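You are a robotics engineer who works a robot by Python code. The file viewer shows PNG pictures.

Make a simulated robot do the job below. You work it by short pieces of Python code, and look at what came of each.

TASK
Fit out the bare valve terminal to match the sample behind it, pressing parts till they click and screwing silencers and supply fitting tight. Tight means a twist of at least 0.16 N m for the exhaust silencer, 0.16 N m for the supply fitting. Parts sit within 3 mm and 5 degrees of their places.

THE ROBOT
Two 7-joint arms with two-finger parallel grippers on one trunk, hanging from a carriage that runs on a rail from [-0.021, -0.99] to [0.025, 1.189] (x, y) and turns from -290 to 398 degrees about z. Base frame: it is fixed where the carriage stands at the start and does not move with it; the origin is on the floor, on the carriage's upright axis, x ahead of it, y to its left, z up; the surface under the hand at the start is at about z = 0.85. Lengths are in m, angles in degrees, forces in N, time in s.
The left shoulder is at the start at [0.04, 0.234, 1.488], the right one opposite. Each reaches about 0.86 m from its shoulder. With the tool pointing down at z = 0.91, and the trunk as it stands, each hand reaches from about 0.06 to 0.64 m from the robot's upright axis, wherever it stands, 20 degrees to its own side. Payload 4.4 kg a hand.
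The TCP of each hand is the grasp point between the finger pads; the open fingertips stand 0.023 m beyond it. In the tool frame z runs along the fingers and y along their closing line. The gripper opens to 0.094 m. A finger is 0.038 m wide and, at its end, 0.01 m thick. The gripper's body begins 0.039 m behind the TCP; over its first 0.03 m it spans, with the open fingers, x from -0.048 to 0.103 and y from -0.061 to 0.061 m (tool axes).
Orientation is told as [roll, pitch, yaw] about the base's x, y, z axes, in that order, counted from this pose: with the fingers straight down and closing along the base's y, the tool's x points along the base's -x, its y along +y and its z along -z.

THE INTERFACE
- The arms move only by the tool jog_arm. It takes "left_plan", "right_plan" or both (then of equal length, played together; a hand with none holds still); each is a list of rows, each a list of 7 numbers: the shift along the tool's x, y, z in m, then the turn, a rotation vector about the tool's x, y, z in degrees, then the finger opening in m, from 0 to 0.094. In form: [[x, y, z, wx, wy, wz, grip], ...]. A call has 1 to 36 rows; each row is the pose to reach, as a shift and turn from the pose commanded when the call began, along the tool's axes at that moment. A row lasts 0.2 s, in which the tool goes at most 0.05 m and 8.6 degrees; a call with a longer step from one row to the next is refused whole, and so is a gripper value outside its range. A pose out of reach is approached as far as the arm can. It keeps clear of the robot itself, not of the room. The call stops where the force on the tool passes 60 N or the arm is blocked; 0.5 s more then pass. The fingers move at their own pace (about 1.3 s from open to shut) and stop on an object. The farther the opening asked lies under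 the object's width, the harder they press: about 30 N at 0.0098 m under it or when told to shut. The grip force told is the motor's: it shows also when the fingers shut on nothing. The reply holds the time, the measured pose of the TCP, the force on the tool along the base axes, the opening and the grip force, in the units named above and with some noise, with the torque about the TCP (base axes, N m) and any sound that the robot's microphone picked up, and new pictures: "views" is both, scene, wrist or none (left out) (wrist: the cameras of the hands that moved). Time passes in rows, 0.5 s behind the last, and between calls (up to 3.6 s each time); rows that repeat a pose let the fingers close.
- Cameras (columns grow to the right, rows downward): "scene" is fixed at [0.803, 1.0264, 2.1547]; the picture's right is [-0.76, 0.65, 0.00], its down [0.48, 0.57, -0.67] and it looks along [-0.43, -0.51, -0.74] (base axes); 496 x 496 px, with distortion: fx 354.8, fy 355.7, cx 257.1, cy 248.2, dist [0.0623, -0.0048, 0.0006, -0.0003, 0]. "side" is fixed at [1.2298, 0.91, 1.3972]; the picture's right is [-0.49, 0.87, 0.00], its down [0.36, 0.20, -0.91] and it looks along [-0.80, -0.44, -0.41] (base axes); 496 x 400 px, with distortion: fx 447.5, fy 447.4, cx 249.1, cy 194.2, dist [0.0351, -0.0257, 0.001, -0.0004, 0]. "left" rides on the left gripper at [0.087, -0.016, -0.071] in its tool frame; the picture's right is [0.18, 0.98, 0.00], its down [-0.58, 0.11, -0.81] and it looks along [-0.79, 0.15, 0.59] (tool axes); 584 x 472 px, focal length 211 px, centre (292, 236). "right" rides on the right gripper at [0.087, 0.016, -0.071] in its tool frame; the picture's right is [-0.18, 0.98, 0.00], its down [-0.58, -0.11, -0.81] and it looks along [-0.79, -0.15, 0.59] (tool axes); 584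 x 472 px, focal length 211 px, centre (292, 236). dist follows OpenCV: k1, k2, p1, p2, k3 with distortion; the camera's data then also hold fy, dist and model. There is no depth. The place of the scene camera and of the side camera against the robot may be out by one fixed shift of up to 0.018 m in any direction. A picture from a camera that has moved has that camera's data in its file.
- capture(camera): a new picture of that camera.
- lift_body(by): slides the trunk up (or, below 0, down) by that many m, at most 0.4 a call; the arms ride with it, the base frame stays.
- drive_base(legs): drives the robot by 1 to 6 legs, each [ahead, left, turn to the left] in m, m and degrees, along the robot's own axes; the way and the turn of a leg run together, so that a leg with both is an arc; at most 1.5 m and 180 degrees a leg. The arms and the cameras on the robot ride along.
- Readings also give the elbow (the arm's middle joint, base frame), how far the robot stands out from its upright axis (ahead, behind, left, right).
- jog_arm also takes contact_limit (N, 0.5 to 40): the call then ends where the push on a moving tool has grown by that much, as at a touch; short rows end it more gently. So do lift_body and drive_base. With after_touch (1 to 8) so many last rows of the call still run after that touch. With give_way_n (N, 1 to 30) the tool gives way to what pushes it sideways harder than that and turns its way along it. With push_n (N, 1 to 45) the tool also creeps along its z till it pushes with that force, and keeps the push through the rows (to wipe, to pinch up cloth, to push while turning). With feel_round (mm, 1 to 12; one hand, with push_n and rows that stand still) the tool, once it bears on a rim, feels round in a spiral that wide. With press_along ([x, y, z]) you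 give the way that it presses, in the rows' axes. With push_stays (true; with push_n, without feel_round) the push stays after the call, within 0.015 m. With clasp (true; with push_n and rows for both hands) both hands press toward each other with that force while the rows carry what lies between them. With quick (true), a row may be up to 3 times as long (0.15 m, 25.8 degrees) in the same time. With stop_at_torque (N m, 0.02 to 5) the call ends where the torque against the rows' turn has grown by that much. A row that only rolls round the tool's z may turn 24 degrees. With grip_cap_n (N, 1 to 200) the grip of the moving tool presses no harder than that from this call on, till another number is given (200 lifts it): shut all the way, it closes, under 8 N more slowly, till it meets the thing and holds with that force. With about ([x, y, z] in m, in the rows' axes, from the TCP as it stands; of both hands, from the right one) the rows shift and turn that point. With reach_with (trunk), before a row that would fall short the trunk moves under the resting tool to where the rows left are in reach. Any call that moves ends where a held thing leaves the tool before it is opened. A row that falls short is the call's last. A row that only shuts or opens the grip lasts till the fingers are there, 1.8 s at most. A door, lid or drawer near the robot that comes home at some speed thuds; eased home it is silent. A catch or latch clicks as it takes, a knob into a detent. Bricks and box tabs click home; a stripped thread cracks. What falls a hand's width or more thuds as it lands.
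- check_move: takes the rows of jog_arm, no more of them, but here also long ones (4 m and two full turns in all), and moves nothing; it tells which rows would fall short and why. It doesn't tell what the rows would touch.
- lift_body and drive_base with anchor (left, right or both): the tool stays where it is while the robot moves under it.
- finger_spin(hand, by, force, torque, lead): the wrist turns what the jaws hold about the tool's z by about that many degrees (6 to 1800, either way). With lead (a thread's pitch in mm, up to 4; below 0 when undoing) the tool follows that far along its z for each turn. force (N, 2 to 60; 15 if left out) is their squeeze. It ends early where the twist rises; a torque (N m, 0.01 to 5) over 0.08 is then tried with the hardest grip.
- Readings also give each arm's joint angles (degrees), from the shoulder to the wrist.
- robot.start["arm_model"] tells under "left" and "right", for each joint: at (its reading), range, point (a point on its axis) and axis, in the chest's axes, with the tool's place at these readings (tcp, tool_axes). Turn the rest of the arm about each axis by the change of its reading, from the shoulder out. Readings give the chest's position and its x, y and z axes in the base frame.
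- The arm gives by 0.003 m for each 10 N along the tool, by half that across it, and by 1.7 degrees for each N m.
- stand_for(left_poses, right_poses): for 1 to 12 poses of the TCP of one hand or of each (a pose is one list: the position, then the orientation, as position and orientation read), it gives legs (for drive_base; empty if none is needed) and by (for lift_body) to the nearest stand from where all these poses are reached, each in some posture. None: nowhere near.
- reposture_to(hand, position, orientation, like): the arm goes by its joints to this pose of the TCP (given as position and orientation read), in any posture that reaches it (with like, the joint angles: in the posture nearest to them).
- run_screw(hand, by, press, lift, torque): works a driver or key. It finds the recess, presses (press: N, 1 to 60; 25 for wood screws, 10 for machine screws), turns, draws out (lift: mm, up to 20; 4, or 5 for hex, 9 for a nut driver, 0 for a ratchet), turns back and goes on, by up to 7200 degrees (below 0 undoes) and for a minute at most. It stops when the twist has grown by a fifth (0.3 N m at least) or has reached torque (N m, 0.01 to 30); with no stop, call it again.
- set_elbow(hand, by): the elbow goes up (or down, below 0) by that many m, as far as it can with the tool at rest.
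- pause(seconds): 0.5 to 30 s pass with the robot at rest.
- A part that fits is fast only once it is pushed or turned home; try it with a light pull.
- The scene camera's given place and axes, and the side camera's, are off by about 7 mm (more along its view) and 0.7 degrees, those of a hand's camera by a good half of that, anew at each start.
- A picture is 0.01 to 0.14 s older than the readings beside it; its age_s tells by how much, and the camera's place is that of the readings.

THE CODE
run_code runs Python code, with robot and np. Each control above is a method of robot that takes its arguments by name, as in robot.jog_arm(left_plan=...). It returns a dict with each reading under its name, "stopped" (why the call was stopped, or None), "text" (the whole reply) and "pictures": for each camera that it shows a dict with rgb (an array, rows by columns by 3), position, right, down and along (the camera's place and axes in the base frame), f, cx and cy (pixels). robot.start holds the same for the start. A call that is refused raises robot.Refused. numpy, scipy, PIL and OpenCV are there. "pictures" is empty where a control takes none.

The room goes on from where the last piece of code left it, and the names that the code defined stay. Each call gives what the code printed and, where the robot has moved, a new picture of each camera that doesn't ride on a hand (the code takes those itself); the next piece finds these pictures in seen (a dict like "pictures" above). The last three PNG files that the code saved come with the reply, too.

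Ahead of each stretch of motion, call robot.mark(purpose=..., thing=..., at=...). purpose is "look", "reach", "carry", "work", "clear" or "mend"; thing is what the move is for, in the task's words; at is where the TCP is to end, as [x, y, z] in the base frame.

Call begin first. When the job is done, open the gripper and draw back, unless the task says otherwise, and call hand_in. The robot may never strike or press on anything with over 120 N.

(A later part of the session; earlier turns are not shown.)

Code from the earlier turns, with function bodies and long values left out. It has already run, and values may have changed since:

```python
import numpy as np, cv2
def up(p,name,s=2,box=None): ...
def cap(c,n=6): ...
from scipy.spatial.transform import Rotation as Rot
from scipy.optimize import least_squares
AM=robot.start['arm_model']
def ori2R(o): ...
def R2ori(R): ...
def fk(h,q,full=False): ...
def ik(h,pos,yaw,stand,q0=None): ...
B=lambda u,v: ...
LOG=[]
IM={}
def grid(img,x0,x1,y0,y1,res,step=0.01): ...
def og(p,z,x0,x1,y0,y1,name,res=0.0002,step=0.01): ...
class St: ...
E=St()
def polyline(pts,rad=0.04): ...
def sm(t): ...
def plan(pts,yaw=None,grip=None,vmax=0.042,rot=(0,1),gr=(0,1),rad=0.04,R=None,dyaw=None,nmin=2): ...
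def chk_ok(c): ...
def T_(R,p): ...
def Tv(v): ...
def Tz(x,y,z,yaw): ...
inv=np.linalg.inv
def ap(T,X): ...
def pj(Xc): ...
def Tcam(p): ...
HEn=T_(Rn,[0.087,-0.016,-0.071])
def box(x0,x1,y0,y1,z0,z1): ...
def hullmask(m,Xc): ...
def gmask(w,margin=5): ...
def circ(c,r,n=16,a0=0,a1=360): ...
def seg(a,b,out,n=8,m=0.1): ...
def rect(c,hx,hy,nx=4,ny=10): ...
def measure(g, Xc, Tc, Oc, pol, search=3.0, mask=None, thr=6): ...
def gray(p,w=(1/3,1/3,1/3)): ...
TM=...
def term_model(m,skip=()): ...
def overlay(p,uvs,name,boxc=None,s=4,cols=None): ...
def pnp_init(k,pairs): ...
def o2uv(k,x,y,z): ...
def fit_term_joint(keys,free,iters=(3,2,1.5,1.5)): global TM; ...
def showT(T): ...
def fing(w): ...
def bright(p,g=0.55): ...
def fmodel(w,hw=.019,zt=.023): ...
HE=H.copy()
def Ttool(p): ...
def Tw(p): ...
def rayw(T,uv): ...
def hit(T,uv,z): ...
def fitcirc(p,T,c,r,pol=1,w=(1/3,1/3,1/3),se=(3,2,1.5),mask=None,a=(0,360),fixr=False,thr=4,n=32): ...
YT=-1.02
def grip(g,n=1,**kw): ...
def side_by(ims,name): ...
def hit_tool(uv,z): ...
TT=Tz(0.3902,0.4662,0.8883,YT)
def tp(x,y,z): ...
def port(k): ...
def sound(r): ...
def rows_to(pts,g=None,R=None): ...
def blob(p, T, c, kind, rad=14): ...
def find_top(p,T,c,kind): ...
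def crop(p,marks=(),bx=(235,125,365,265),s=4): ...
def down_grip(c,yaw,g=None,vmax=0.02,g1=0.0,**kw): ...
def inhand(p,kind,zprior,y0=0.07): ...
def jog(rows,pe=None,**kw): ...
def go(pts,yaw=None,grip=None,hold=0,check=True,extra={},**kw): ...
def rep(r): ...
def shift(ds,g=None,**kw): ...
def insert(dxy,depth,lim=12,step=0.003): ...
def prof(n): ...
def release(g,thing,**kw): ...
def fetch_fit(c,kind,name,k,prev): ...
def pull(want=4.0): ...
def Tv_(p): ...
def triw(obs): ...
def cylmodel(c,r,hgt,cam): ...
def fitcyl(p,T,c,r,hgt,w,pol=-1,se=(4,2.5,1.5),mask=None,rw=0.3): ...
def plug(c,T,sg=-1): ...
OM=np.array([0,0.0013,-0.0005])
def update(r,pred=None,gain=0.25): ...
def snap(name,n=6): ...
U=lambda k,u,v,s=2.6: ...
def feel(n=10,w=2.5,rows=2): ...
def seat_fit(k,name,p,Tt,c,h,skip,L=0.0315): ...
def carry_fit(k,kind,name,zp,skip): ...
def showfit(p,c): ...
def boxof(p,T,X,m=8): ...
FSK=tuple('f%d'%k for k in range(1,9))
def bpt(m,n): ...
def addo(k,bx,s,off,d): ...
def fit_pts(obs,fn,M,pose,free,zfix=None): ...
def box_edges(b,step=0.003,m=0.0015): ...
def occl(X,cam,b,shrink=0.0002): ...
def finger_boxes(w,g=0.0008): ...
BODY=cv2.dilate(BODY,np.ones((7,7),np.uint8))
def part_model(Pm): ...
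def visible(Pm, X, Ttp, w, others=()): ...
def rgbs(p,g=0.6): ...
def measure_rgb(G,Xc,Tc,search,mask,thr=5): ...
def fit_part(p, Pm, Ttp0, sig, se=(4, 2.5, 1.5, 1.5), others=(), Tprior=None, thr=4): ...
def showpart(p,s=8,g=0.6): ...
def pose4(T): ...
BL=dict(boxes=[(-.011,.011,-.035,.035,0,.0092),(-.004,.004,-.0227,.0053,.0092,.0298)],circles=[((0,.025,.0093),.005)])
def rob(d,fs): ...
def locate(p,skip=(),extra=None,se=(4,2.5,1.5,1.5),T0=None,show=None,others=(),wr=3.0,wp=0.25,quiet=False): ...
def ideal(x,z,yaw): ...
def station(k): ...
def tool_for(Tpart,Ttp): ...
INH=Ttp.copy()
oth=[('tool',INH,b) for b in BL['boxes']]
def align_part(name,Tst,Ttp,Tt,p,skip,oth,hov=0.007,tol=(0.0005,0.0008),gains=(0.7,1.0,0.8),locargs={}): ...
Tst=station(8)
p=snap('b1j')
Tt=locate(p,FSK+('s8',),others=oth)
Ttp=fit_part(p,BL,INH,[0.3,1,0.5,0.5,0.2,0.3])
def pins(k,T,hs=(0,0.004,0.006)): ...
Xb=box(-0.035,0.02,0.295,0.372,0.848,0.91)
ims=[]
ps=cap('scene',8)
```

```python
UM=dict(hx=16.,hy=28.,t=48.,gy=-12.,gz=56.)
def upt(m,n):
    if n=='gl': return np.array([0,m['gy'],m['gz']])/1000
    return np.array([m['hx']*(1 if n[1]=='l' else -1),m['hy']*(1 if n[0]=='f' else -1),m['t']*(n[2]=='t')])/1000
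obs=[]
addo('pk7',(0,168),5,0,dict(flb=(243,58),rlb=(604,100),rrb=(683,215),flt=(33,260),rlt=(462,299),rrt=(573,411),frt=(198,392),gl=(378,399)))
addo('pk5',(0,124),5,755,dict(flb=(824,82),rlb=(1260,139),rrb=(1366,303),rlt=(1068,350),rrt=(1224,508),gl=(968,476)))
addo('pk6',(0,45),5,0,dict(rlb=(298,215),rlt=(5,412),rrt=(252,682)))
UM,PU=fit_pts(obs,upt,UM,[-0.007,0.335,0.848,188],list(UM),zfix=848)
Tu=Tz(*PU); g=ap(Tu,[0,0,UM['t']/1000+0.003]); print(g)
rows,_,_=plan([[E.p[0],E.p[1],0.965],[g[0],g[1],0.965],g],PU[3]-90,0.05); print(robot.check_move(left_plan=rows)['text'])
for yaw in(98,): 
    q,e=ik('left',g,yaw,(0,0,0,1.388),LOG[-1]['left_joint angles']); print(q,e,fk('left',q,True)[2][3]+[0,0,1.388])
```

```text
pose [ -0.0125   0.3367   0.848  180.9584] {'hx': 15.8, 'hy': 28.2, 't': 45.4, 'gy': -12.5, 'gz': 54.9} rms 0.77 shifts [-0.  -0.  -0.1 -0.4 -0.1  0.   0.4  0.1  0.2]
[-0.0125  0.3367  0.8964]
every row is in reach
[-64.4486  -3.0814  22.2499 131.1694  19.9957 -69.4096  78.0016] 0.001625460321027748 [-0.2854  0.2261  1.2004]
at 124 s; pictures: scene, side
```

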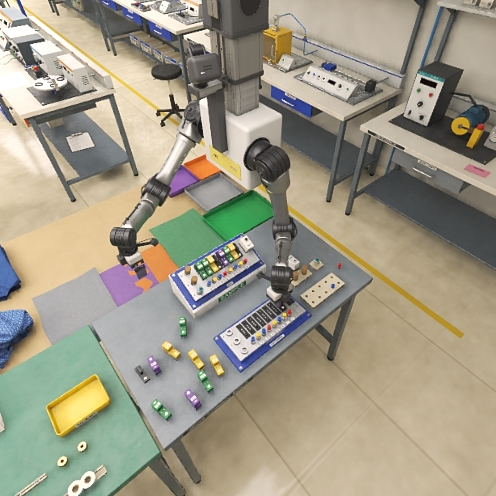

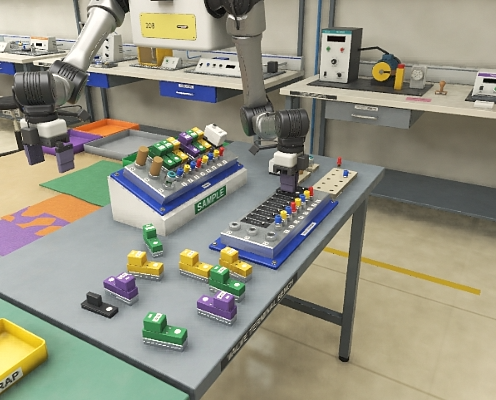

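```python
BU=dict(boxes=[(-.0158,.0158,-.028,.028,0.0,.0455)],circles=[((0,-.0125,.055),.0045)],occ=[(-.006,.006,-.0185,-.0065,.045,.0545)])
g=ap(Tu,[0,0,0.041])
release(0.022,'blanking plate on station 8')
robot.mark(purpose='reach',thing='bus module',at=list(g))
go([[E.p[0],E.p[1],0.965],[g[0],g[1],0.965],[g[0],g[1],0.937]],PU[3]-90,0.048,rad=0.03,gr=(0.1,0.6),hold=1); p=snap('uh')
Ttp=fit_part(p,BU,inv(Ttool(p))@Tu,[3,3,0.6,0.2,0.2,3],se=(6,4,2.5,1.5)); print(pose4(Ttool(p)@Ttp),p['tcp'],E.p,pose4(Ttp)); showpart(p,g=0.8).save('a.png')
```

```text
t 125.0  [0.2004, 0.4658, 0.928] [0.0, 0.0, 88.9] F [-0.1, 0.0, -0.1] T [-0.01, -0.01, -0.02] w 0.0222 gf 0.1 q [-14, -2, 46, 119, 9, -108, 46] elb [-0.03  0.25  1.02]
    {'left_mean force': [-0.09, 1.06, -1.38]}
t 127.7  [-0.0133, 0.3331, 0.9392] [-0.1, 0.1, 91.1] F [0.5, 0.2, 0.6] T [-0.01, 0.0, 0.04] w 0.0485 gf 0.1 q [-63, -13, 30, 139, 22, -78, 61] elb [-0.28  0.17  1.2 ]
   rows 11 meas-target mm [-0.8 -3.6  2.2]
part fit n 111 of 141 med 0.41 dev [-0.17  0.67  0.18 -0.1  -0.11  0.01]
[ -12.28  336.07  848.14   -0.1    -0.11 -179.03] [-0.0127  0.3357  0.9384] [-0.0127  0.3362  0.9374] [ -0.54  -0.23  90.27 179.82   0.22  90.18]
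overlay box (249, 80, 343, 221) scale 8
at 128 s; pictures: scene, side, a.png
```

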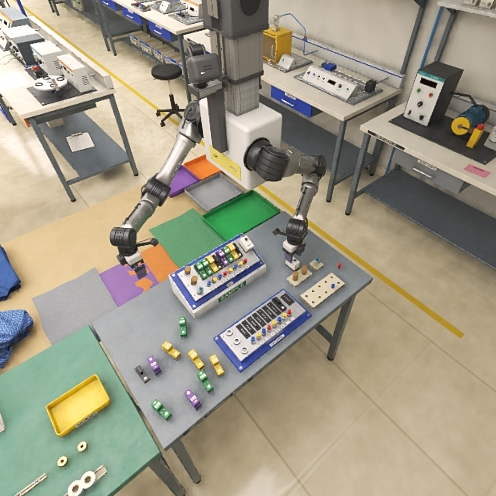

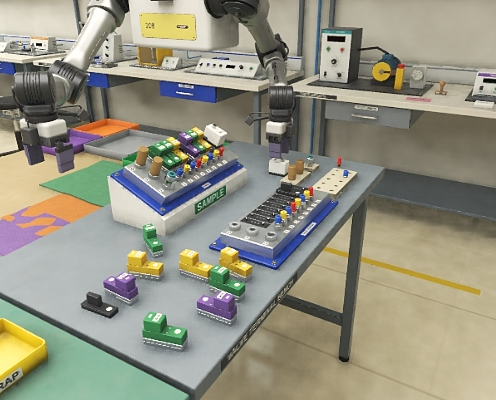

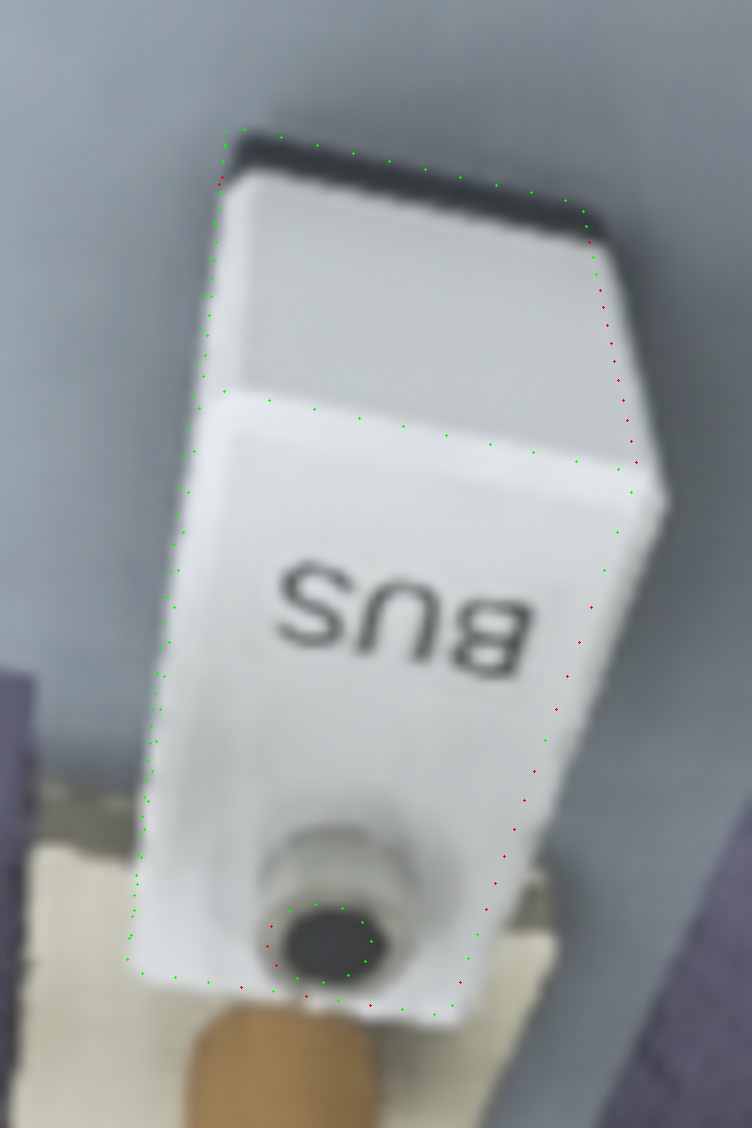

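```python
gl_h=fitcirc(p,Tw(p),ap(Tu,[0.001,-.0125,.055]),0.0042,1,se=(3,2,1.5)); print(gl_h)
Tu=Tz(gl_h[0][0]-0.0002,0.3362,0.848,181.0); g=ap(Tu,[0,0,0.041]); E.p=0.5*(E.p+p['tcp'])
r=down_grip(g,91.0,0.044,vmax=0.02); p=snap('uc')
T0=inv(Ttool(p))@Tu; print(pose4(T0))
for z in(-0.016,-0.014,-0.012): print(fitcirc(p,HE,[-0.0125+(-0.014-z)*1.7,0,z],0.0042,1,se=(5,3,1.5),mask=BODY))
INH=ideal(T0[0,3],T0[2,3],90)
def drawpart(p,Pm,Ttp,s=7,g=0.7,bx=None):
    X,Tn,O=part_model(Pm); v=visible(Pm,X,Ttp,p['w']); return overlay(bright(p,g),[pj(ap(inv(HE)@Ttp,X[v]))],None,bx,s)
drawpart(p,BU,INH).save('a.png')
```

```text
(array([-0.0138,  0.3488,  0.903 ]), np.float64(0.004605047328768349), np.int64(31), np.float64(0.07867440131240074))
t 130.0  [-0.0137, 0.3348, 0.891] [-0.1, 0.1, 91.1] F [0.0, 0.5, 0.0] T [-0.01, 0.03, -0.01] w 0.0334 gf 30.0 q [-60, -12, 29, 130, 20, -72, 59] elb [-0.26  0.17  1.18]
   meas-target mm [ 0.3 -1.4  2. ]
[  0.97   0.43  42.36 179.94   0.1   90.13]
(array([-0.0073, -0.001 , -0.016 ]), np.float64(0.004369769404458747), np.int64(22), np.float64(0.04537828903129297))
(array([-0.0106, -0.0003, -0.014 ]), np.float64(0.0045235679458439345), np.int64(22), np.float64(0.04507457163566031))
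(array([-0.0139,  0.0003, -0.012 ]), np.float64(0.004677411943901798), np.int64(22), np.float64(0.04522949903380301))
overlay box (247, 113, 356, 275) scale 7
at 130 s; pictures: scene, side, a.png
```

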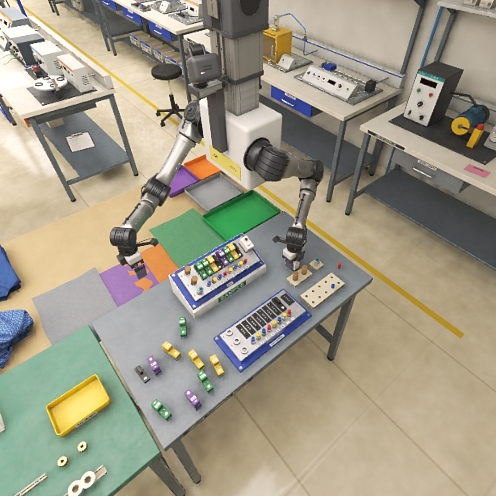

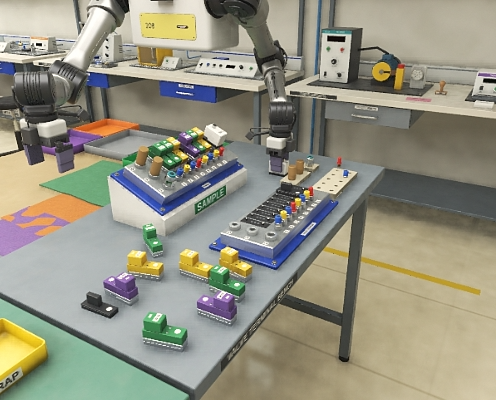

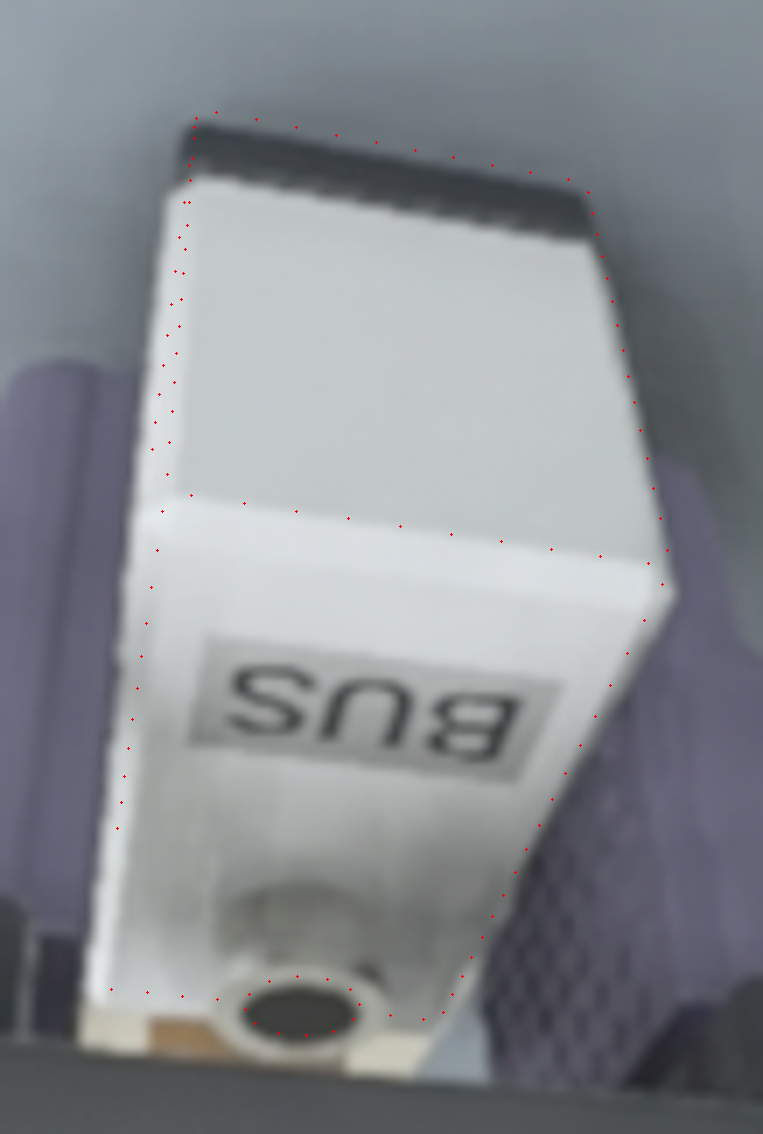

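```python
INH=ideal(-0.0004,0.0423,90); BU['boxes']=[(-.017,.017,-.029,.029,0.0,.046)]
Tst=TT@Tz(TM['cx']/1000,TM['cy']/1000,0,0); Tg=tool_for(Tst,INH); q=Tg[:3,3]; print(q,R2ori(Tg[:3,:3]))
robot.mark(purpose='carry',thing='bus module to its station',at=list(q))
go([[E.p[0],E.p[1],0.975],[q[0],q[1],0.975],[q[0],q[1],q[2]+0.012]],YT-90,dyaw=-182,rad=0.03,rot=(0.15,0.92),hold=1); p=snap('us')
oth=[('tool',INH,b) for b in BU['boxes']]+[('term',inv(TT)@station(8),b) for b in BL['boxes']]+[('term',Tz(-0.027*k,0.062,0,0),(-.01,.01,-.01,.01,0,.034)) for k in range(8)]
Tt=locate(p,FSK+('s8',),others=oth,show='b.png',se=(6,4,2.5,1.5,1.5)); print('part in station',pose4(inv(Tst)@Tt@INH),E.p)
drawpart(p,BU,INH,bx=(230,70,380,220)).save('a.png')
```

```text
[0.1537 0.4728 0.9306] [  0.     0.   -91.02]
left hand would fall short: row 28, 29, 30, 31, 32, 33 (row 28: the arm would meet the robot's body; short by 0.001 m and 24.0 degrees; another posture of the arm reaches the last pose; with reach_with the robot looks for a place from which the rows are in reach)
Traceback (most recent call last):
  File "code69", line 5, in <module>
    go([[E.p[0],E.p[1],0.975],[q[0],q[1],0.975],[q[0],q[1],q[2]+0.012]],YT-90,dyaw=-182,rad=0.03,rot=(0.15,0.92),hold=1); p=snap('us')
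    ~~^^^^^^^^^^^^^^^^^^^^^^^^^^^^^^^^^^^^^^^^^^^^^^^^^^^^^^^^^^^^^^^^^^^^^^^^^^^^^^^^^^^^^^^^^^^^^^^^^^^^^^^^^^^^^^^^^^
  File "code26", line 18, in go
    if not chk_ok(c): print(c['text']); raise RuntimeError('short')
                                        ^^^^^^^^^^^^^^^^^^^^^^^^^^^
RuntimeError: short
at 130 s; pictures: scene, side
```

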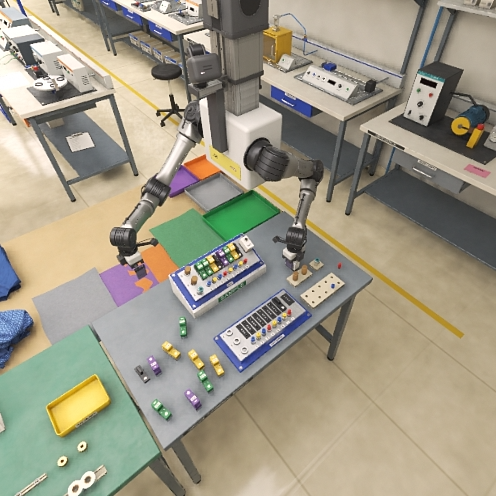

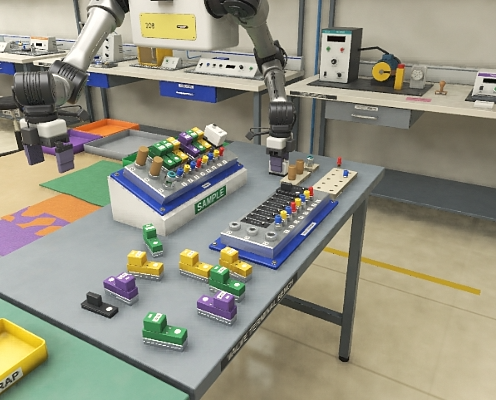

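```python
def tryp(pts,yaw,**kw):
    rows,_,_=plan(pts,yaw,**kw); rows=rows[:36] if len(rows)<=36 else rows[1::2]+[rows[-1]]
    t=robot.check_move(left_plan=rows)['text']; return len(rows),t[:230]
top=[E.p[0],E.p[1],0.975]; ab=[q[0],q[1],0.975]; en=[q[0],q[1],q[2]+0.012]
print(tryp([top,ab,en],YT-90,dyaw=-182,rad=0.03,rot=(0.12,0.6)))
print(tryp([top,[0.03,0.47,0.975],ab,en],YT-90,dyaw=-182,rad=0.05,rot=(0.12,0.9)))
print(tryp([top,[0.08,0.52,0.975],ab,en],YT-90,dyaw=-182,rad=0.05,rot=(0.12,0.9)))
print(tryp([[E.p[0],E.p[1],0.96],[q[0],q[1],0.96],en],YT-90,dyaw=-182,rad=0.03,rot=(0.15,0.92)))
print(tryp([top,ab,en],YT+270,dyaw=178,rad=0.03,rot=(0.12,0.9)))
print(tryp([top,ab,en],0,dyaw=-91,rad=0.03,rot=(0.12,0.9)))
for cz in(1.388,1.488):
    print(ik('left',q,-91,(0,0,0,cz),[-30,25,35,114,36,-99,-110]))
```

```text
(25, "left hand would fall short: row 15, 16, 17, 18, 19, 20, 21, 22, 23, 24, 25 (row 15: the arm would meet the robot's body; short by 0.002 m and 51.0 degrees; another posture of the arm reaches the last pose; with reach_with the robo")
(31, 'left hand would fall short: row 26, 27, 28, 29, 30, 31 (row 26: joint 6, 7 at its end (1 is at the shoulder); short by 0.003 m and 35.0 degrees; another posture of the arm reaches the last pose; with reach_with the robot looks for')
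(31, 'left hand would fall short: row 26, 27, 28, 29, 30, 31 (row 26: joint 6, 7 at its end (1 is at the shoulder); short by 0.003 m and 40.0 degrees; another posture of the arm reaches the last pose; with reach_with the robot looks for')
(32, "left hand would fall short: row 28, 29, 30, 31, 32 (row 28: the arm would meet the robot's body; short by 0.001 m and 28.0 degrees; another posture of the arm reaches the last pose; with reach_with the robot looks for a place from")
(31, "left hand would fall short: row 22, 23, 24, 25, 26, 27, 28, 29, 30, 31 (row 22: the arm would meet the robot's body; short by 0.014 m and 10.0 degrees; another posture of the arm reaches the last pose; with reach_with the robot lo")
(17, 'every row is in reach')
(array([-45.6288,  30.2607,  26.1534, 122.0322,  39.3469, -84.7261, -94.2014]), np.float64(0.0007172558090686272))
(array([ -2.257 ,  77.3527, -68.5549, 105.4127,  35.0486, -33.8424, -36.0823]), np.float64(5.699748942472398e-05))
at 130 s; pictures: scene, side
```

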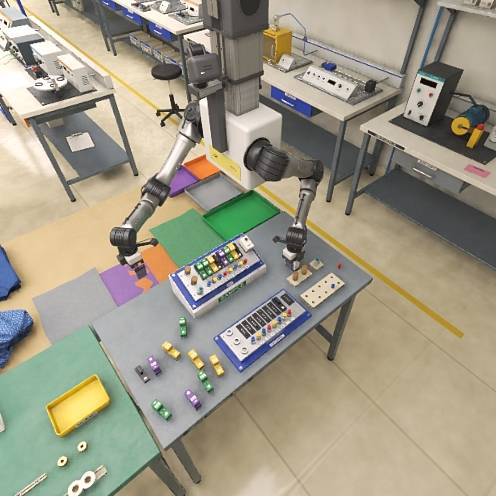

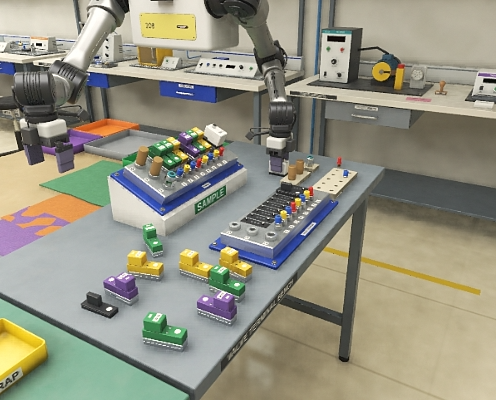

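```python
def jpath(q0,q1,stand=(0,0,0,1.388)):
    Rb=Rot.from_euler('z',stand[2],degrees=True).as_matrix(); o=np.array([stand[0],stand[1],stand[3]])
    for t in np.linspace(0,1,7):
        a,R,pts=fk('left',np.array(q0)*(1-t)+np.array(q1)*t,True); print(np.round(Rb@a+o,3),np.round(R2ori(Rb@R)),np.round(Rb@pts[3]+o,2))
def ik_near(pos,yaw,like,stand=(0,0,0,1.388)):
    x,y,hd,cz=stand; Rb=Rot.from_euler('z',hd,degrees=True).as_matrix(); p_=Rb.T@(np.array(pos)-[x,y,cz]); Rt=Rb.T@ori2R([0,0,yaw]); rg=np.array(AM['left']['range'])
    def f(q):
        a,R=fk('left',q); return np.r_[(a-p_)*1000,Rot.from_matrix(R@Rt.T).as_rotvec()*300,0.01*(q-like)]
    s=least_squares(f,np.clip(like,rg[:,0]+1,rg[:,1]-1),bounds=(rg[:,0],rg[:,1])); return s.x
qa=ik_near([E.p[0],E.p[1],0.985],91,np.array(LOG[-1]['left_joint angles'])); qb=ik_near([q[0],q[1],0.975],-91,np.array([-48,35,25,126,42,-88,-90]))
print(qa,qb); jpath(qa,qb)
for via in([0.1,0.40],[0.16,0.41],[0.0,0.42]):
  for rot in((0.3,0.95),(0.55,0.97)):
    print(via,rot,tryp([top,[*via,0.975],ab,en],YT-90,dyaw=-182,rad=0.05,rot=rot)[1][:120])
```

```text
[-66.     -11.6617  33.4809 144.      26.6862 -81.2529  61.7788] [-49.5161  34.2685  30.174  128.2711  44.3313 -87.7269 -89.7094]
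[-0.016  0.341  0.974] [-0.  0. 91.] [-0.29  0.18  1.21]
[0.008 0.36  0.965] [-2.  1. 60.] [-0.28  0.23  1.2 ]
[0.034 0.381 0.959] [-3. -0. 29.] [-0.27  0.27  1.18]
[0.061 0.403 0.956] [-3. -1. -1.] [-0.25  0.32  1.17]
[0.09  0.426 0.958] [ -2.  -2. -31.] [-0.23  0.37  1.17]
[0.121 0.449 0.964] [ -0.  -2. -61.] [-0.2   0.42  1.17]
[0.154 0.473 0.975] [ -0.   0. -91.] [-0.17  0.46  1.17]
[0.1, 0.4] (0.3, 0.95) left hand would fall short: row 17, 18, 19 (row 17: the arm would meet the robot's body; short by 0.001 m and 25.0 degre
[0.1, 0.4] (0.55, 0.97) left hand would fall short: row 27, 28, 29 (row 27: the arm would meet the robot's body; short by 0.001 m and 25.0 degre
[0.16, 0.41] (0.3, 0.95) left hand would fall short: row 17, 18, 19 (row 17: the arm would meet the robot's body; short by 0.001 m and 25.0 degre
[0.16, 0.41] (0.55, 0.97) left hand would fall short: row 27, 28, 29 (row 27: the arm would meet the robot's body; short by 0.001 m and 25.0 degre
[0.0, 0.42] (0.3, 0.95) left hand would fall short: row 17, 18, 19 (row 17: the arm would meet the robot's body; short by 0.002 m and 25.0 degre
[0.0, 0.42] (0.55, 0.97) left hand would fall short: row 27, 28, 29 (row 27: the arm would meet the robot's body; short by 0.001 m and 25.0 degre
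at 130 s; pictures: scene, side
```

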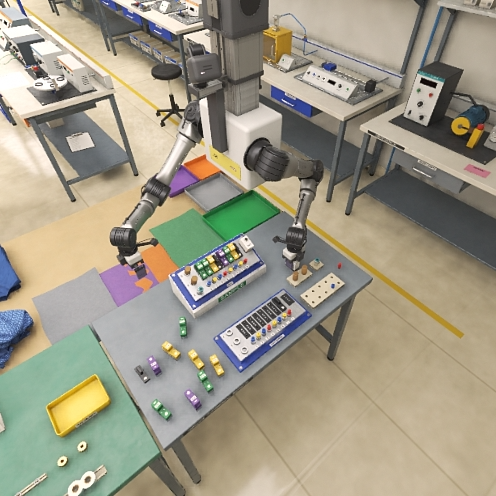

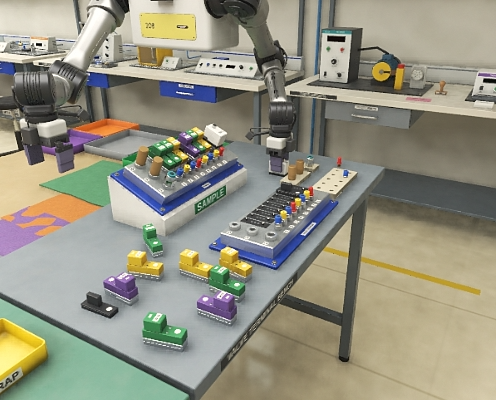

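```python
robot.mark(purpose='carry',thing='bus module to its station',at=list(q))
r=rep(robot.lift_body(by=0.085)); update(r,E.p+[0,0,0.085]); print(E.p,r['chest position']); CZ=1.473
ab=[q[0],q[1],E.p[2]]
print(tryp([ab,en],YT-90,dyaw=-182,rad=0.03,rot=(0.0,0.92)))
```

```text
t 131.6  [-0.0136, 0.3351, 0.9754] [-0.1, 0.1, 91.1] F [0.3, 0.1, -0.7] T [0.03, -0.01, -0.01] w 0.0334 gf 30.3 q [-60, -12, 29, 130, 20, -72, 60] elb [-0.26  0.17  1.26]
[-0.0138  0.3362  0.9745] [-0.0013, 0.0005, 1.4729]
(27, "left hand would fall short: row 23, 24, 25, 26, 27 (row 23: the arm would meet the robot's body; short by 0.001 m and 33.0 degrees; another posture of the arm reaches the last pose; with reach_with the robot looks for a place from")
at 132 s; pictures: scene, side
```

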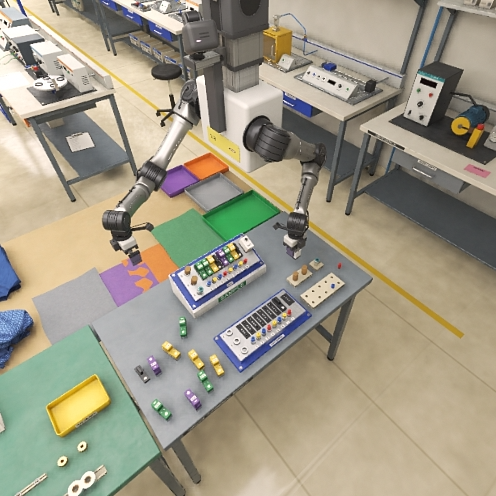

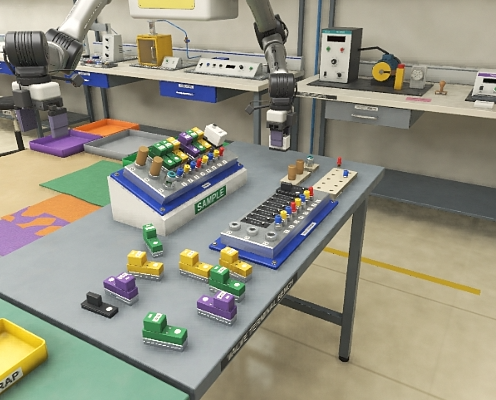

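```python
SA=(0,0,0,CZ); qa=np.array(LOG[-1]['left_joint angles'])
for like in([-45,30,15,110,30,-75,-85],[-40,35,5,110,28,-75,-80],[-45,20,25,110,30,-80,-95]):
    qb=ik_near([q[0],q[1],0.98],-91,np.array(like,float),SA); print(qb); jpath(qa,qb,SA)
```

```text
[-46.1382  34.8056  19.3684 116.5303  39.0614 -76.2842 -90.3406]
[-0.014  0.335  0.976] [-0.  0. 91.] [-0.27  0.17  1.26]
[0.014 0.356 0.968] [-2.  0. 60.] [-0.26  0.22  1.25]
[0.041 0.377 0.964] [-3. -1. 30.] [-0.25  0.27  1.24]
[0.069 0.399 0.962] [-2. -2. -1.] [-0.23  0.32  1.23]
[0.097 0.423 0.964] [ -1.  -3. -31.] [-0.21  0.37  1.23]
[0.125 0.447 0.97 ] [  0.  -2. -61.] [-0.19  0.41  1.23]
[0.154 0.473 0.98 ] [ -0.   0. -91.] [-0.16  0.46  1.24]
[-47.8953  39.0844  16.9828 116.5301  40.4818 -73.0266 -86.2852]
[-0.014  0.335  0.976] [-0.  0. 91.] [-0.27  0.17  1.26]
[0.015 0.357 0.968] [-2.  0. 60.] [-0.26  0.22  1.25]
[0.043 0.378 0.964] [-3. -1. 29.] [-0.25  0.28  1.24]
[0.071 0.4   0.963] [-2. -3. -1.] [-0.23  0.33  1.24]
[0.098 0.423 0.965] [ -1.  -3. -31.] [-0.21  0.38  1.24]
[0.126 0.447 0.971] [  0.  -2. -61.] [-0.18  0.43  1.25]
[0.154 0.473 0.98 ] [ -0.   0. -91.] [-0.15  0.48  1.26]
[-41.8432  25.6391  24.7755 116.5307  35.1979 -83.0459 -99.3923]
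[-0.014  0.335  0.976] [-0.  0. 91.] [-0.27  0.17  1.26]
[0.012 0.354 0.968] [-1.  1. 60.] [-0.26  0.21  1.25]
[0.038 0.375 0.963] [-2. -0. 30.] [-0.25  0.25  1.23]
[0.066 0.398 0.961] [-2. -1. -1.] [-0.23  0.29  1.22]
[0.095 0.421 0.963] [ -1.  -2. -31.] [-0.21  0.33  1.21]
[0.124 0.447 0.969] [ -0.  -1. -61.] [-0.19  0.37  1.21]
[0.154 0.473 0.98 ] [  0.   0. -91.] [-0.16  0.41  1.21]
at 132 s; pictures: none, as the robot has not moved
```

```python
qb=ik_near([q[0],q[1],1.002],-91,np.array([-45,30,15,110,30,-75,-85.]),SA); print(qb); jpath(qa,qb,SA)
r=rep(robot.reposture_to(hand='left',position=[float(q[0]),float(q[1]),1.002],orientation=[0,0,YT-90],like=[float(v) for v in qb]))
E.R=ori2R([0,0,YT-90]); update(r,np.array([q[0],q[1],1.002])+OM); print(E.p)
p=snap('us0')
oth=[('tool',INH,b) for b in BU['boxes']]+[('term',inv(TT)@station(8),b) for b in BL['boxes']]+[('term',Tz(-0.027*k,0.062,0,0),(-.01,.01,-.01,.01,0,.034)) for k in range(8)]
Tt=locate(p,FSK+('s8',),others=oth,se=(6,4,2.5,1.5,1.5),show='b.png'); print('part in station',pose4(inv(Tst)@Tt@INH),E.p)
```

```text
[-47.7493  35.4329  21.8796 119.9825  40.5444 -78.733  -89.4474]
[-0.014  0.335  0.976] [-0.  0. 91.] [-0.27  0.17  1.26]
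[0.013 0.358 0.972] [-2.  0. 60.] [-0.26  0.22  1.25]
[0.04  0.381 0.971] [-2. -1. 30.] [-0.25  0.27  1.24]
[0.068 0.404 0.974] [-2. -2. -1.] [-0.24  0.32  1.23]
[0.096 0.427 0.98 ] [ -1.  -2. -31.] [-0.22  0.37  1.23]
[0.125 0.45  0.989] [  0.  -2. -61.] [-0.19  0.42  1.24]
[0.154 0.473 1.002] [  0.   0. -91.] [-0.16  0.46  1.25]
t 135.3  [0.1533, 0.4729, 1.003] [-0.1, -0.1, -91.1] F [-0.8, 0.1, -1.1] T [-0.02, 0.01, -0.04] w 0.0334 gf 30.3 q [-48, 36, 22, 120, 41, -78, -90] elb [-0.16  0.46  1.25]
[0.1536 0.4741 1.0017]
locate n 413 med 0.141 bias -0.36 tcp vis [ 155.21  474.99 1001.32] [ -0.27  -0.23 -91.27] vis-read [ 1.7  1.  -0.4] [-0.12 -0.09 -0.08]
overlay box (256, 70, 584, 222) scale 3
part in station [ 1.27  2.03 70.72 -0.23  0.27 -0.25] [0.1536 0.4741 1.0017]
at 135 s; pictures: scene, side, b.png
```

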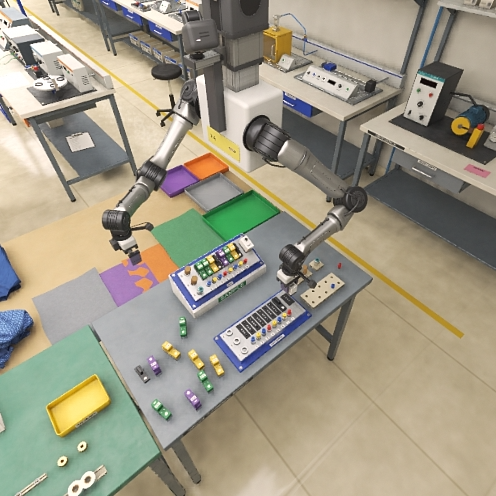

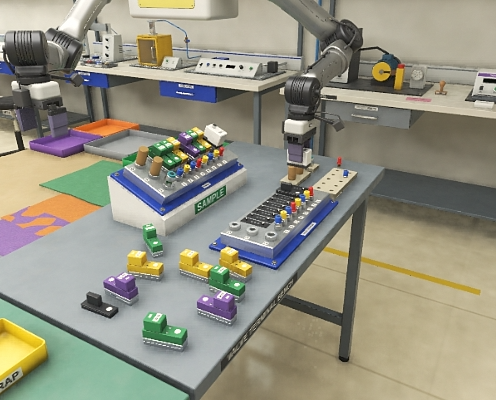

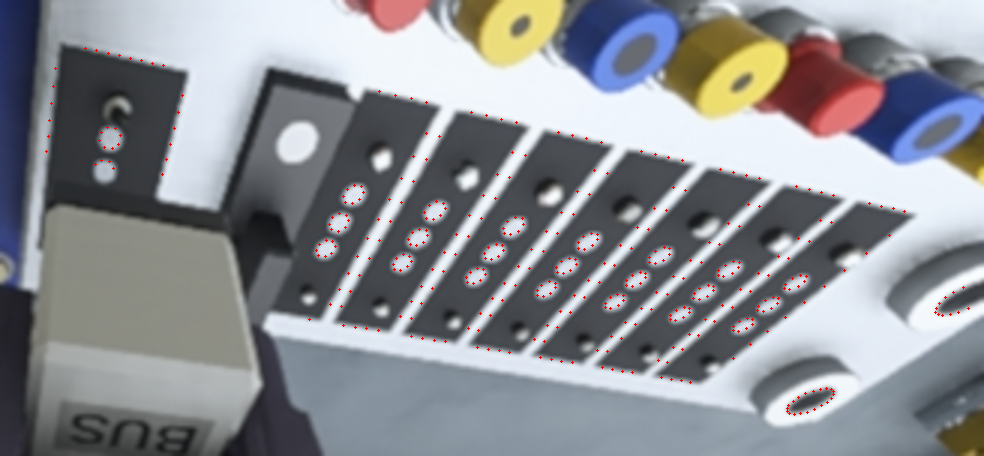

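```python
good=[]
for k,p_ in IM.items():
    if 'CT' not in p_ or k in('pk4','pk4b','pk4c','pk4d','pk4e','b1h','b1c'): continue
    good.append(k)
print(len(good))
def rawmeas(k):
    p_=IM[k]; Tc=Tcam(p_)@inv(HEn)
    m=None
    if 'meas' in p_: m=p_['meas']-(OM if 'cmd' in p_ and list(IM).index(k)>=list(IM).index('fit8h') else 0)
    return Tc,m
data=[(k,)+rawmeas(k) for k in good]
def fcal(v):
    H=HE.copy(); H[:3,3]+=[v[0]/1000,v[1]/1000,-0.0017]; H[:3,:3]=Rot.from_rotvec(np.radians(v[2:5])).as_matrix()@H[:3,:3]
    T=Tz(TT[0,3]+v[5]/1000,TT[1,3]+v[6]/1000,TT[2,3]+v[7]/1000,YT+v[8]); out=[]
    for k,Tc,m in data:
        w=1.0 if abs(R2ori(Tc[:3,:3])[2])<10 else 2.0
        Tt=T@inv(IM[k]['CT'])@inv(H); out+=list((Tt[:3,3]-Tc[:3,3])*1000/0.6*w)+list(Rot.from_matrix(Tt[:3,:3]@Tc[:3,:3].T).as_rotvec(degrees=True)/0.1)
        if m is not None: out+=list((Tt[:3,3]-m)*1000/0.8)
    fcal.H,fcal.T=H,T; return np.array(out)
s=least_squares(fcal,np.zeros(9),loss='soft_l1'); fcal(s.x); print(s.x.round(2),np.sqrt(np.mean(s.fun**2)))
H,T=fcal.H,fcal.T
res=np.array([np.r_[R2ori(Tc[:3,:3])[2],((T@inv(IM[k]['CT'])@inv(H))[:3,3]-Tc[:3,3])*1000,((T@inv(IM[k]['CT'])@inv(H))[:3,3]-m)*1000,R2ori((T@inv(IM[k]['CT'])@inv(H))[:3,:3])-R2ori(Tc[:3,:3])] for k,Tc,m in data if m is not None])
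for lo,hi in((-100,-80),(-10,10),(80,100)):
    a=res[(res[:,0]>lo)&(res[:,0]<hi)]; print(len(a),a.mean(0).round(2),a.std(0).round(2))
print(H[:3,3]*1000,pose4(T))
```

```text
41
[ 1.67  0.71  0.14 -0.02  0.18 -2.19 -0.51  1.91 -0.09] 1.1382417869730144
1 [-91.28  -0.26   0.03   0.32  -0.56   0.37  -1.45   0.07  -0.03   0.1 ] [0. 0. 0. 0. 0. 0. 0. 0. 0. 0.]
33 [-1.11  0.26 -0.3   0.17 -0.27  0.67 -0.24  0.   -0.01 -0.  ] [0.21 0.56 0.51 0.6  0.53 0.69 0.82 0.09 0.1  0.08]
5 [88.89 -0.18 -0.52 -0.57  0.21  1.41 -0.16 -0.12  0.05 -0.06] [0.02 0.56 0.72 0.83 0.3  0.45 0.29 0.05 0.04 0.03]
[ 87.7965 -17.7974 -74.5081] [388.01 465.69 890.21   0.     0.    -1.11]
at 135 s; pictures: none, as the robot has not moved
```

```python
def fcal2(v):
    o=fcal(v); D=fcal.H@inv(HE); return np.r_[o,ap(D,[0,0.00007,0.007])[1]*1000/0.03,ap(D,[0,0.0000,0.038])[1]*1000/0.1]
s=least_squares(fcal2,np.zeros(9)); fcal(s.x); print(s.x.round(2),np.sqrt(np.mean(s.fun**2)))
H,T=fcal.H.copy(),fcal.T.copy()
res=np.array([np.r_[R2ori(Tc[:3,:3])[2],((T@inv(IM[k]['CT'])@inv(H))[:3,3]-Tc[:3,3])*1000,((T@inv(IM[k]['CT'])@inv(H))[:3,3]-m)*1000,R2ori((T@inv(IM[k]['CT'])@inv(H))[:3,:3])-R2ori(Tc[:3,:3])] for k,Tc,m in data if m is not None])
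for lo,hi in((-100,-80),(-10,10),(80,100)):
    a=res[(res[:,0]>lo)&(res[:,0]<hi)]; print(len(a),a.mean(0).round(2))
print(H[:3,3]*1000,pose4(T))
Dh=H@inv(HE); Dw=T@inv(TT); HE_old,TT_old=HE.copy(),TT.copy(); HE,TT=H,T; YT=pose4(TT)[5]
OM=res[:,4:7].mean(0)/1000; OC=res[:,1:4].mean(0)/1000; print(OM,OC,pose4(Dh))
INH=ideal(*(Dh@INH)[[0,2],3],90); INH[1,3]=0; print(pose4(INH)); ZT=0.850
Tst=TT@Tz(TM['cx']/1000,TM['cy']/1000,0,0); Tg=tool_for(Tst,INH); q=Tg[:3,3]
p=IM['us0']; Tt=TT@inv(p['CT'])@inv(HE); E.p=0.5*(np.array([0.1537,0.4728,1.002])+Tt[:3,3]); print(Tt[:3,3],E.p,q)
go([[q[0],q[1],q[2]+0.03],[q[0],q[1],q[2]+0.011]],YT-90,vmax=0.025); p=snap('us')
oth=[('tool',INH,b) for b in BU['boxes']]+oth[1:]
Tt=locate(p,FSK+('s8',),others=oth,show='b.png'); print('part in station',pose4(inv(Tst)@Tt@INH),E.p)
drawpart(p,BU,INH,bx=(230,70,380,220)).save('a.png')
```

```text
[ 1.68  0.53  0.14 -0.02  0.24 -2.15 -0.74  2.02 -0.15] 1.15373227590367
1 [-91.28   0.05   0.02   0.43  -0.25   0.36  -1.34   0.07  -0.02   0.1 ]
33 [-1.11  0.35 -0.17  0.28 -0.18  0.8  -0.13  0.   -0.01  0.  ]
5 [88.89 -0.42 -0.58 -0.46 -0.02  1.35 -0.05 -0.12  0.05 -0.06]
[ 87.808  -17.9783 -74.5081] [388.05 465.46 890.32   0.     0.    -1.17]
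[-0.0002  0.0009 -0.0002] [ 0.0002 -0.0002  0.0002] [ 1.58 -0.   -1.69  0.14 -0.02  0.24]
[  1.17   0.    40.61 180.     0.    90.  ]
[0.1531 0.4733 1.0017] [0.1534 0.473  1.0018] [0.1516 0.4711 0.9309]
t 136.5  [0.1516, 0.4711, 0.9416] [0.0, -0.1, -91.1] F [0.0, -0.2, -0.7] T [0.01, 0.0, 0.02] w 0.0334 gf 30.1 q [-43, 34, 15, 110, 37, -72, -92] elb [-0.15  0.45  1.24]
   rows 4 meas-target mm [ 0.  -0.  -0.3]
locate n 337 med 0.183 bias -0.24 tcp vis [151.81 471.31 941.27] [ -0.17  -0.34 -91.09] vis-read [ 0.8 -0.2 -0.7] [-0.15 -0.15  0.02]
overlay box (269, 106, 584, 265) scale 3
part in station [ 0.1  -0.04 10.33 -0.34  0.17  0.08] [0.1515 0.4713 0.9418]
overlay box (230, 70, 380, 220) scale 7
at 136 s; pictures: scene, side, b.png, a.png
```

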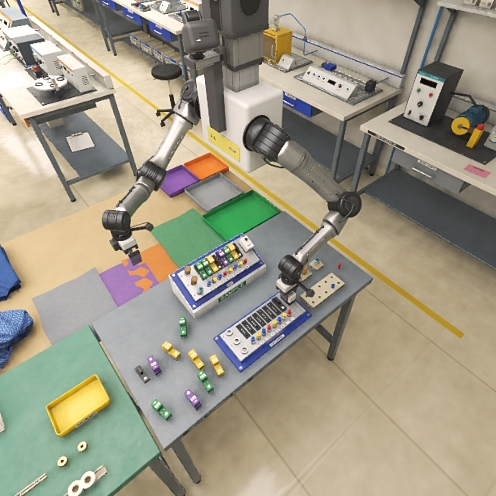

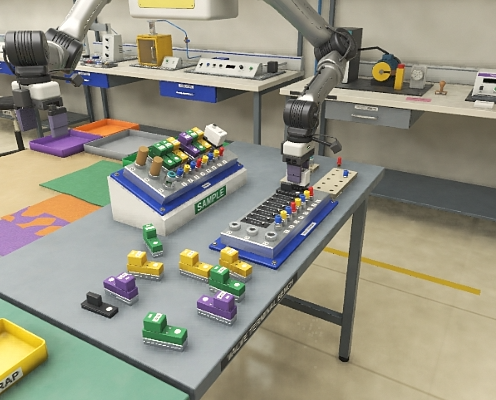

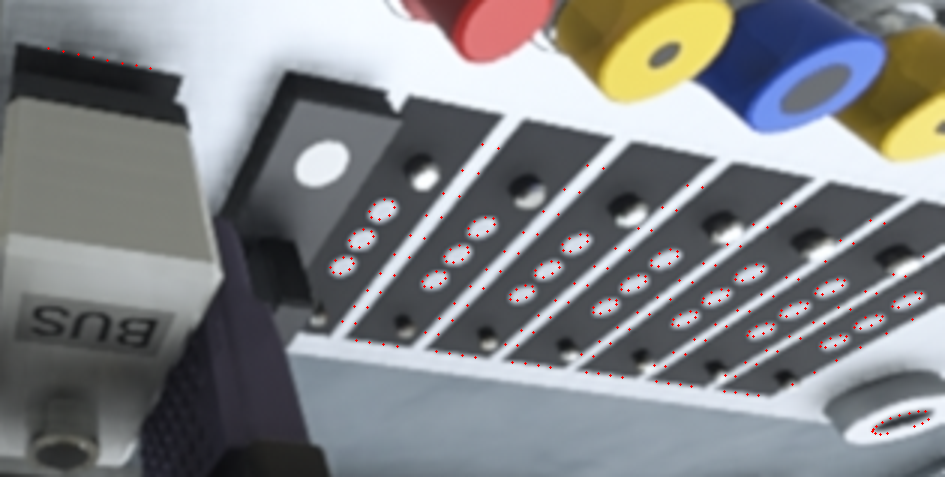

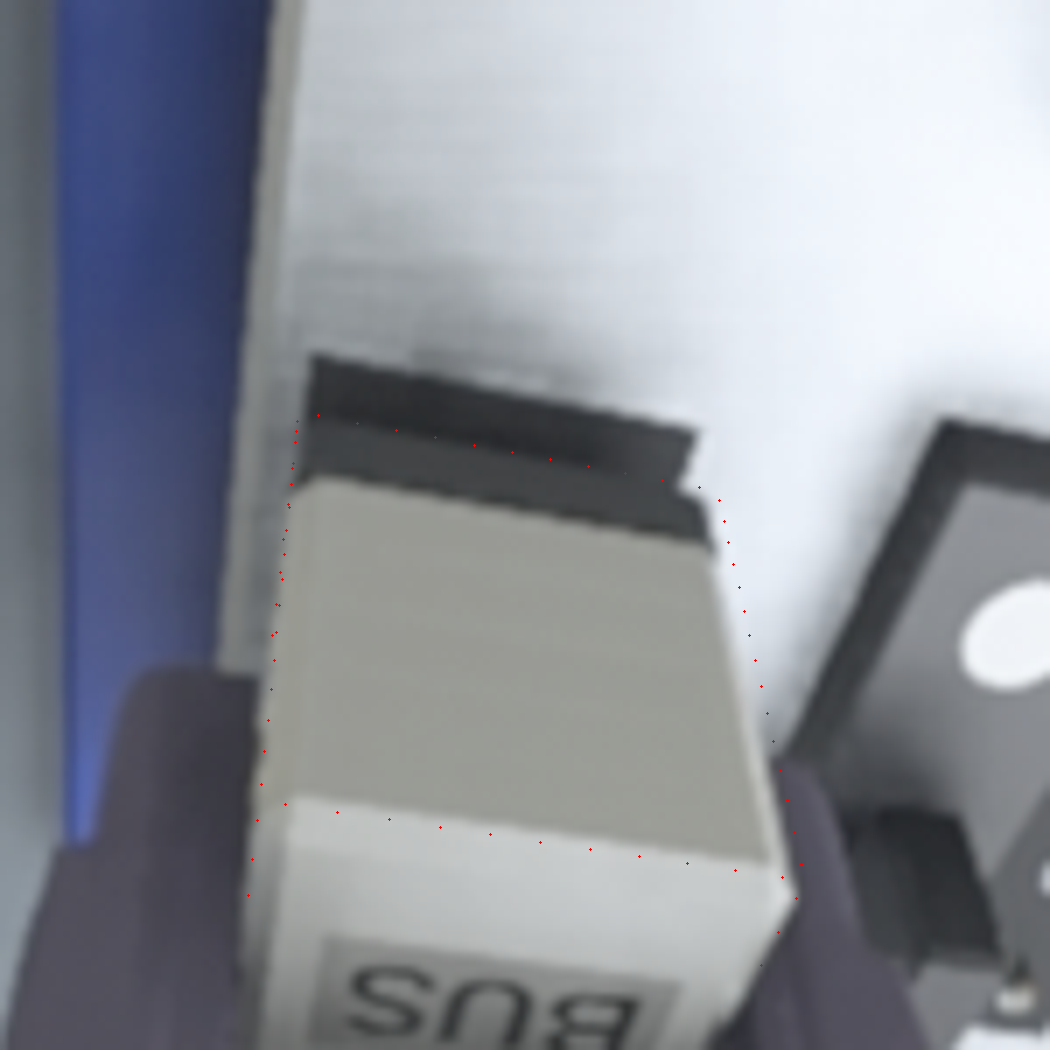

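```python
robot.mark(purpose='work',thing='press bus module onto its pins',at=list(q))
r=feel(14,2.5); p=snap('ui'); Tt=locate(p,FSK+('s8','c'),others=oth); print('part in station',pose4(inv(Tst)@Tt@INH))
if r.get('heard'): r=pull(4.0)
drawpart(p,BU,INH,bx=(230,70,380,220),s=5).save('a.png')
```

```text
t 138.7 STOP stopped in row 2 (left hand): it sank and bears again, or is held from two sides; the commanded pose is now the measured one [0.1518, 0.4706, 0.9317] [0.0, 0.0, -91.2] F [-0.5, -0.9, 1.1] T [-0.03, 0.02, 0.01] w 0.0334 gf 29.8 q [-43, 34, 14, 108, 36, -70, -92] elb [-0.14  0.45  1.23]
    {'left_mean force': [-0.46, -0.98, 3.26], 'the left tool went since the first touch': [0.0001, -0.0004, -0.0008], 'heard': 'snap', 'stopped in row 2 (left hand)': 'it sank and bears again, or is held from two sides; the commanded pose is now the measured one'}
locate n 314 med 0.177 bias -0.21 tcp vis [151.76 471.36 931.29] [ -0.16  -0.19 -91.19] vis-read [ 0.3  0.1 -0.3] [-0.13 -0.15 -0.05]
part in station [ 0.06  0.12  0.35 -0.19  0.16 -0.02]
t 139.4  [0.1518, 0.4706, 0.9317] [0.0, 0.0, -91.2] F [-0.9, 3.1, -3.5] T [0.01, -0.03, -0.02] w 0.0334 gf 29.8 q [-42, 34, 14, 108, 36, -70, -92] elb [-0.14  0.45  1.23]
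   pull 1.8 mm, rose 0.0, held True
overlay box (230, 70, 380, 220) scale 5
at 139 s; pictures: scene, side, a.png
```

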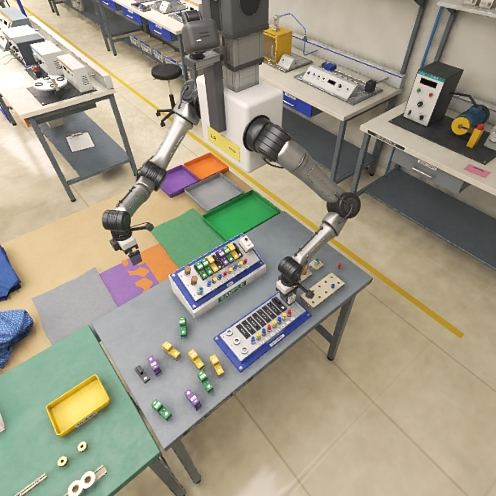

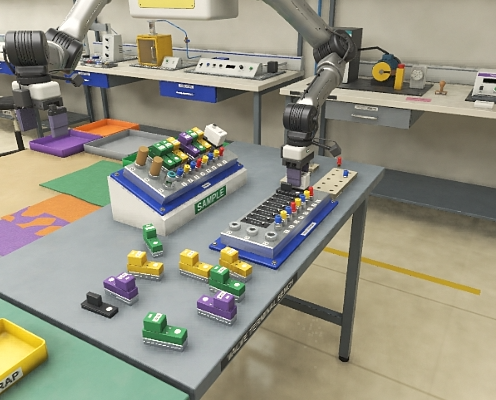

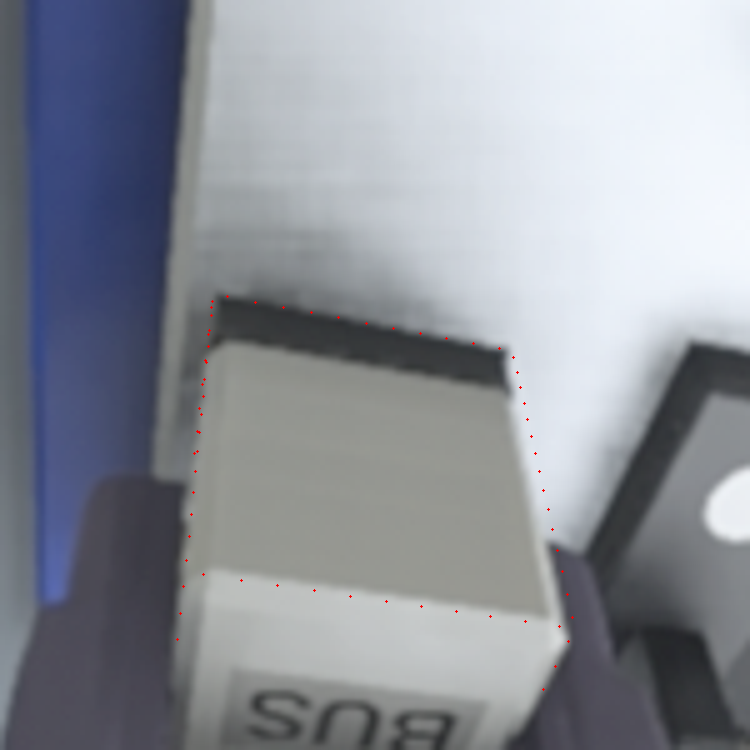

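```python
for k in('us0','us','ui'):
    T=Tv_(IM[k])
    for z in(0.0092,0.011):
        c,r_,n,e=fitcirc(IM[k],T,ap(station(8),[0,.025,z]),0.005,-1); print(k,z,(ap(inv(station(8)),c)*1000).round(2),round(r_*1000,2),n)
ims=[overlay(IM['pk7'],[np.zeros((0,2))],None,(60,50,200,180),6),overlay(IM['pk5'],[np.zeros((0,2))],None,(100,130,230,260),6)]
side_by(ims,'a.png')
up(IM['pk5'],'b.png',2.4,(0,0,400,300))
```

```text
us0 0.0092 [ 0.69 23.23  9.2 ] 5.26 32
us0 0.011 [ 0.03 23.93 11.  ] 5.2 32
us 0.0092 [ 1.11 22.92  9.2 ] 5.28 32
us 0.011 [ 0.08 23.95 11.  ] 5.2 32
ui 0.0092 [ 1.21 22.99  9.2 ] 5.3 32
ui 0.011 [ 0.08 24.11 11.  ] 5.21 32
overlay box (60, 50, 200, 180) scale 6
overlay box (100, 130, 230, 260) scale 6
at 139 s; pictures: a.png, b.png
```

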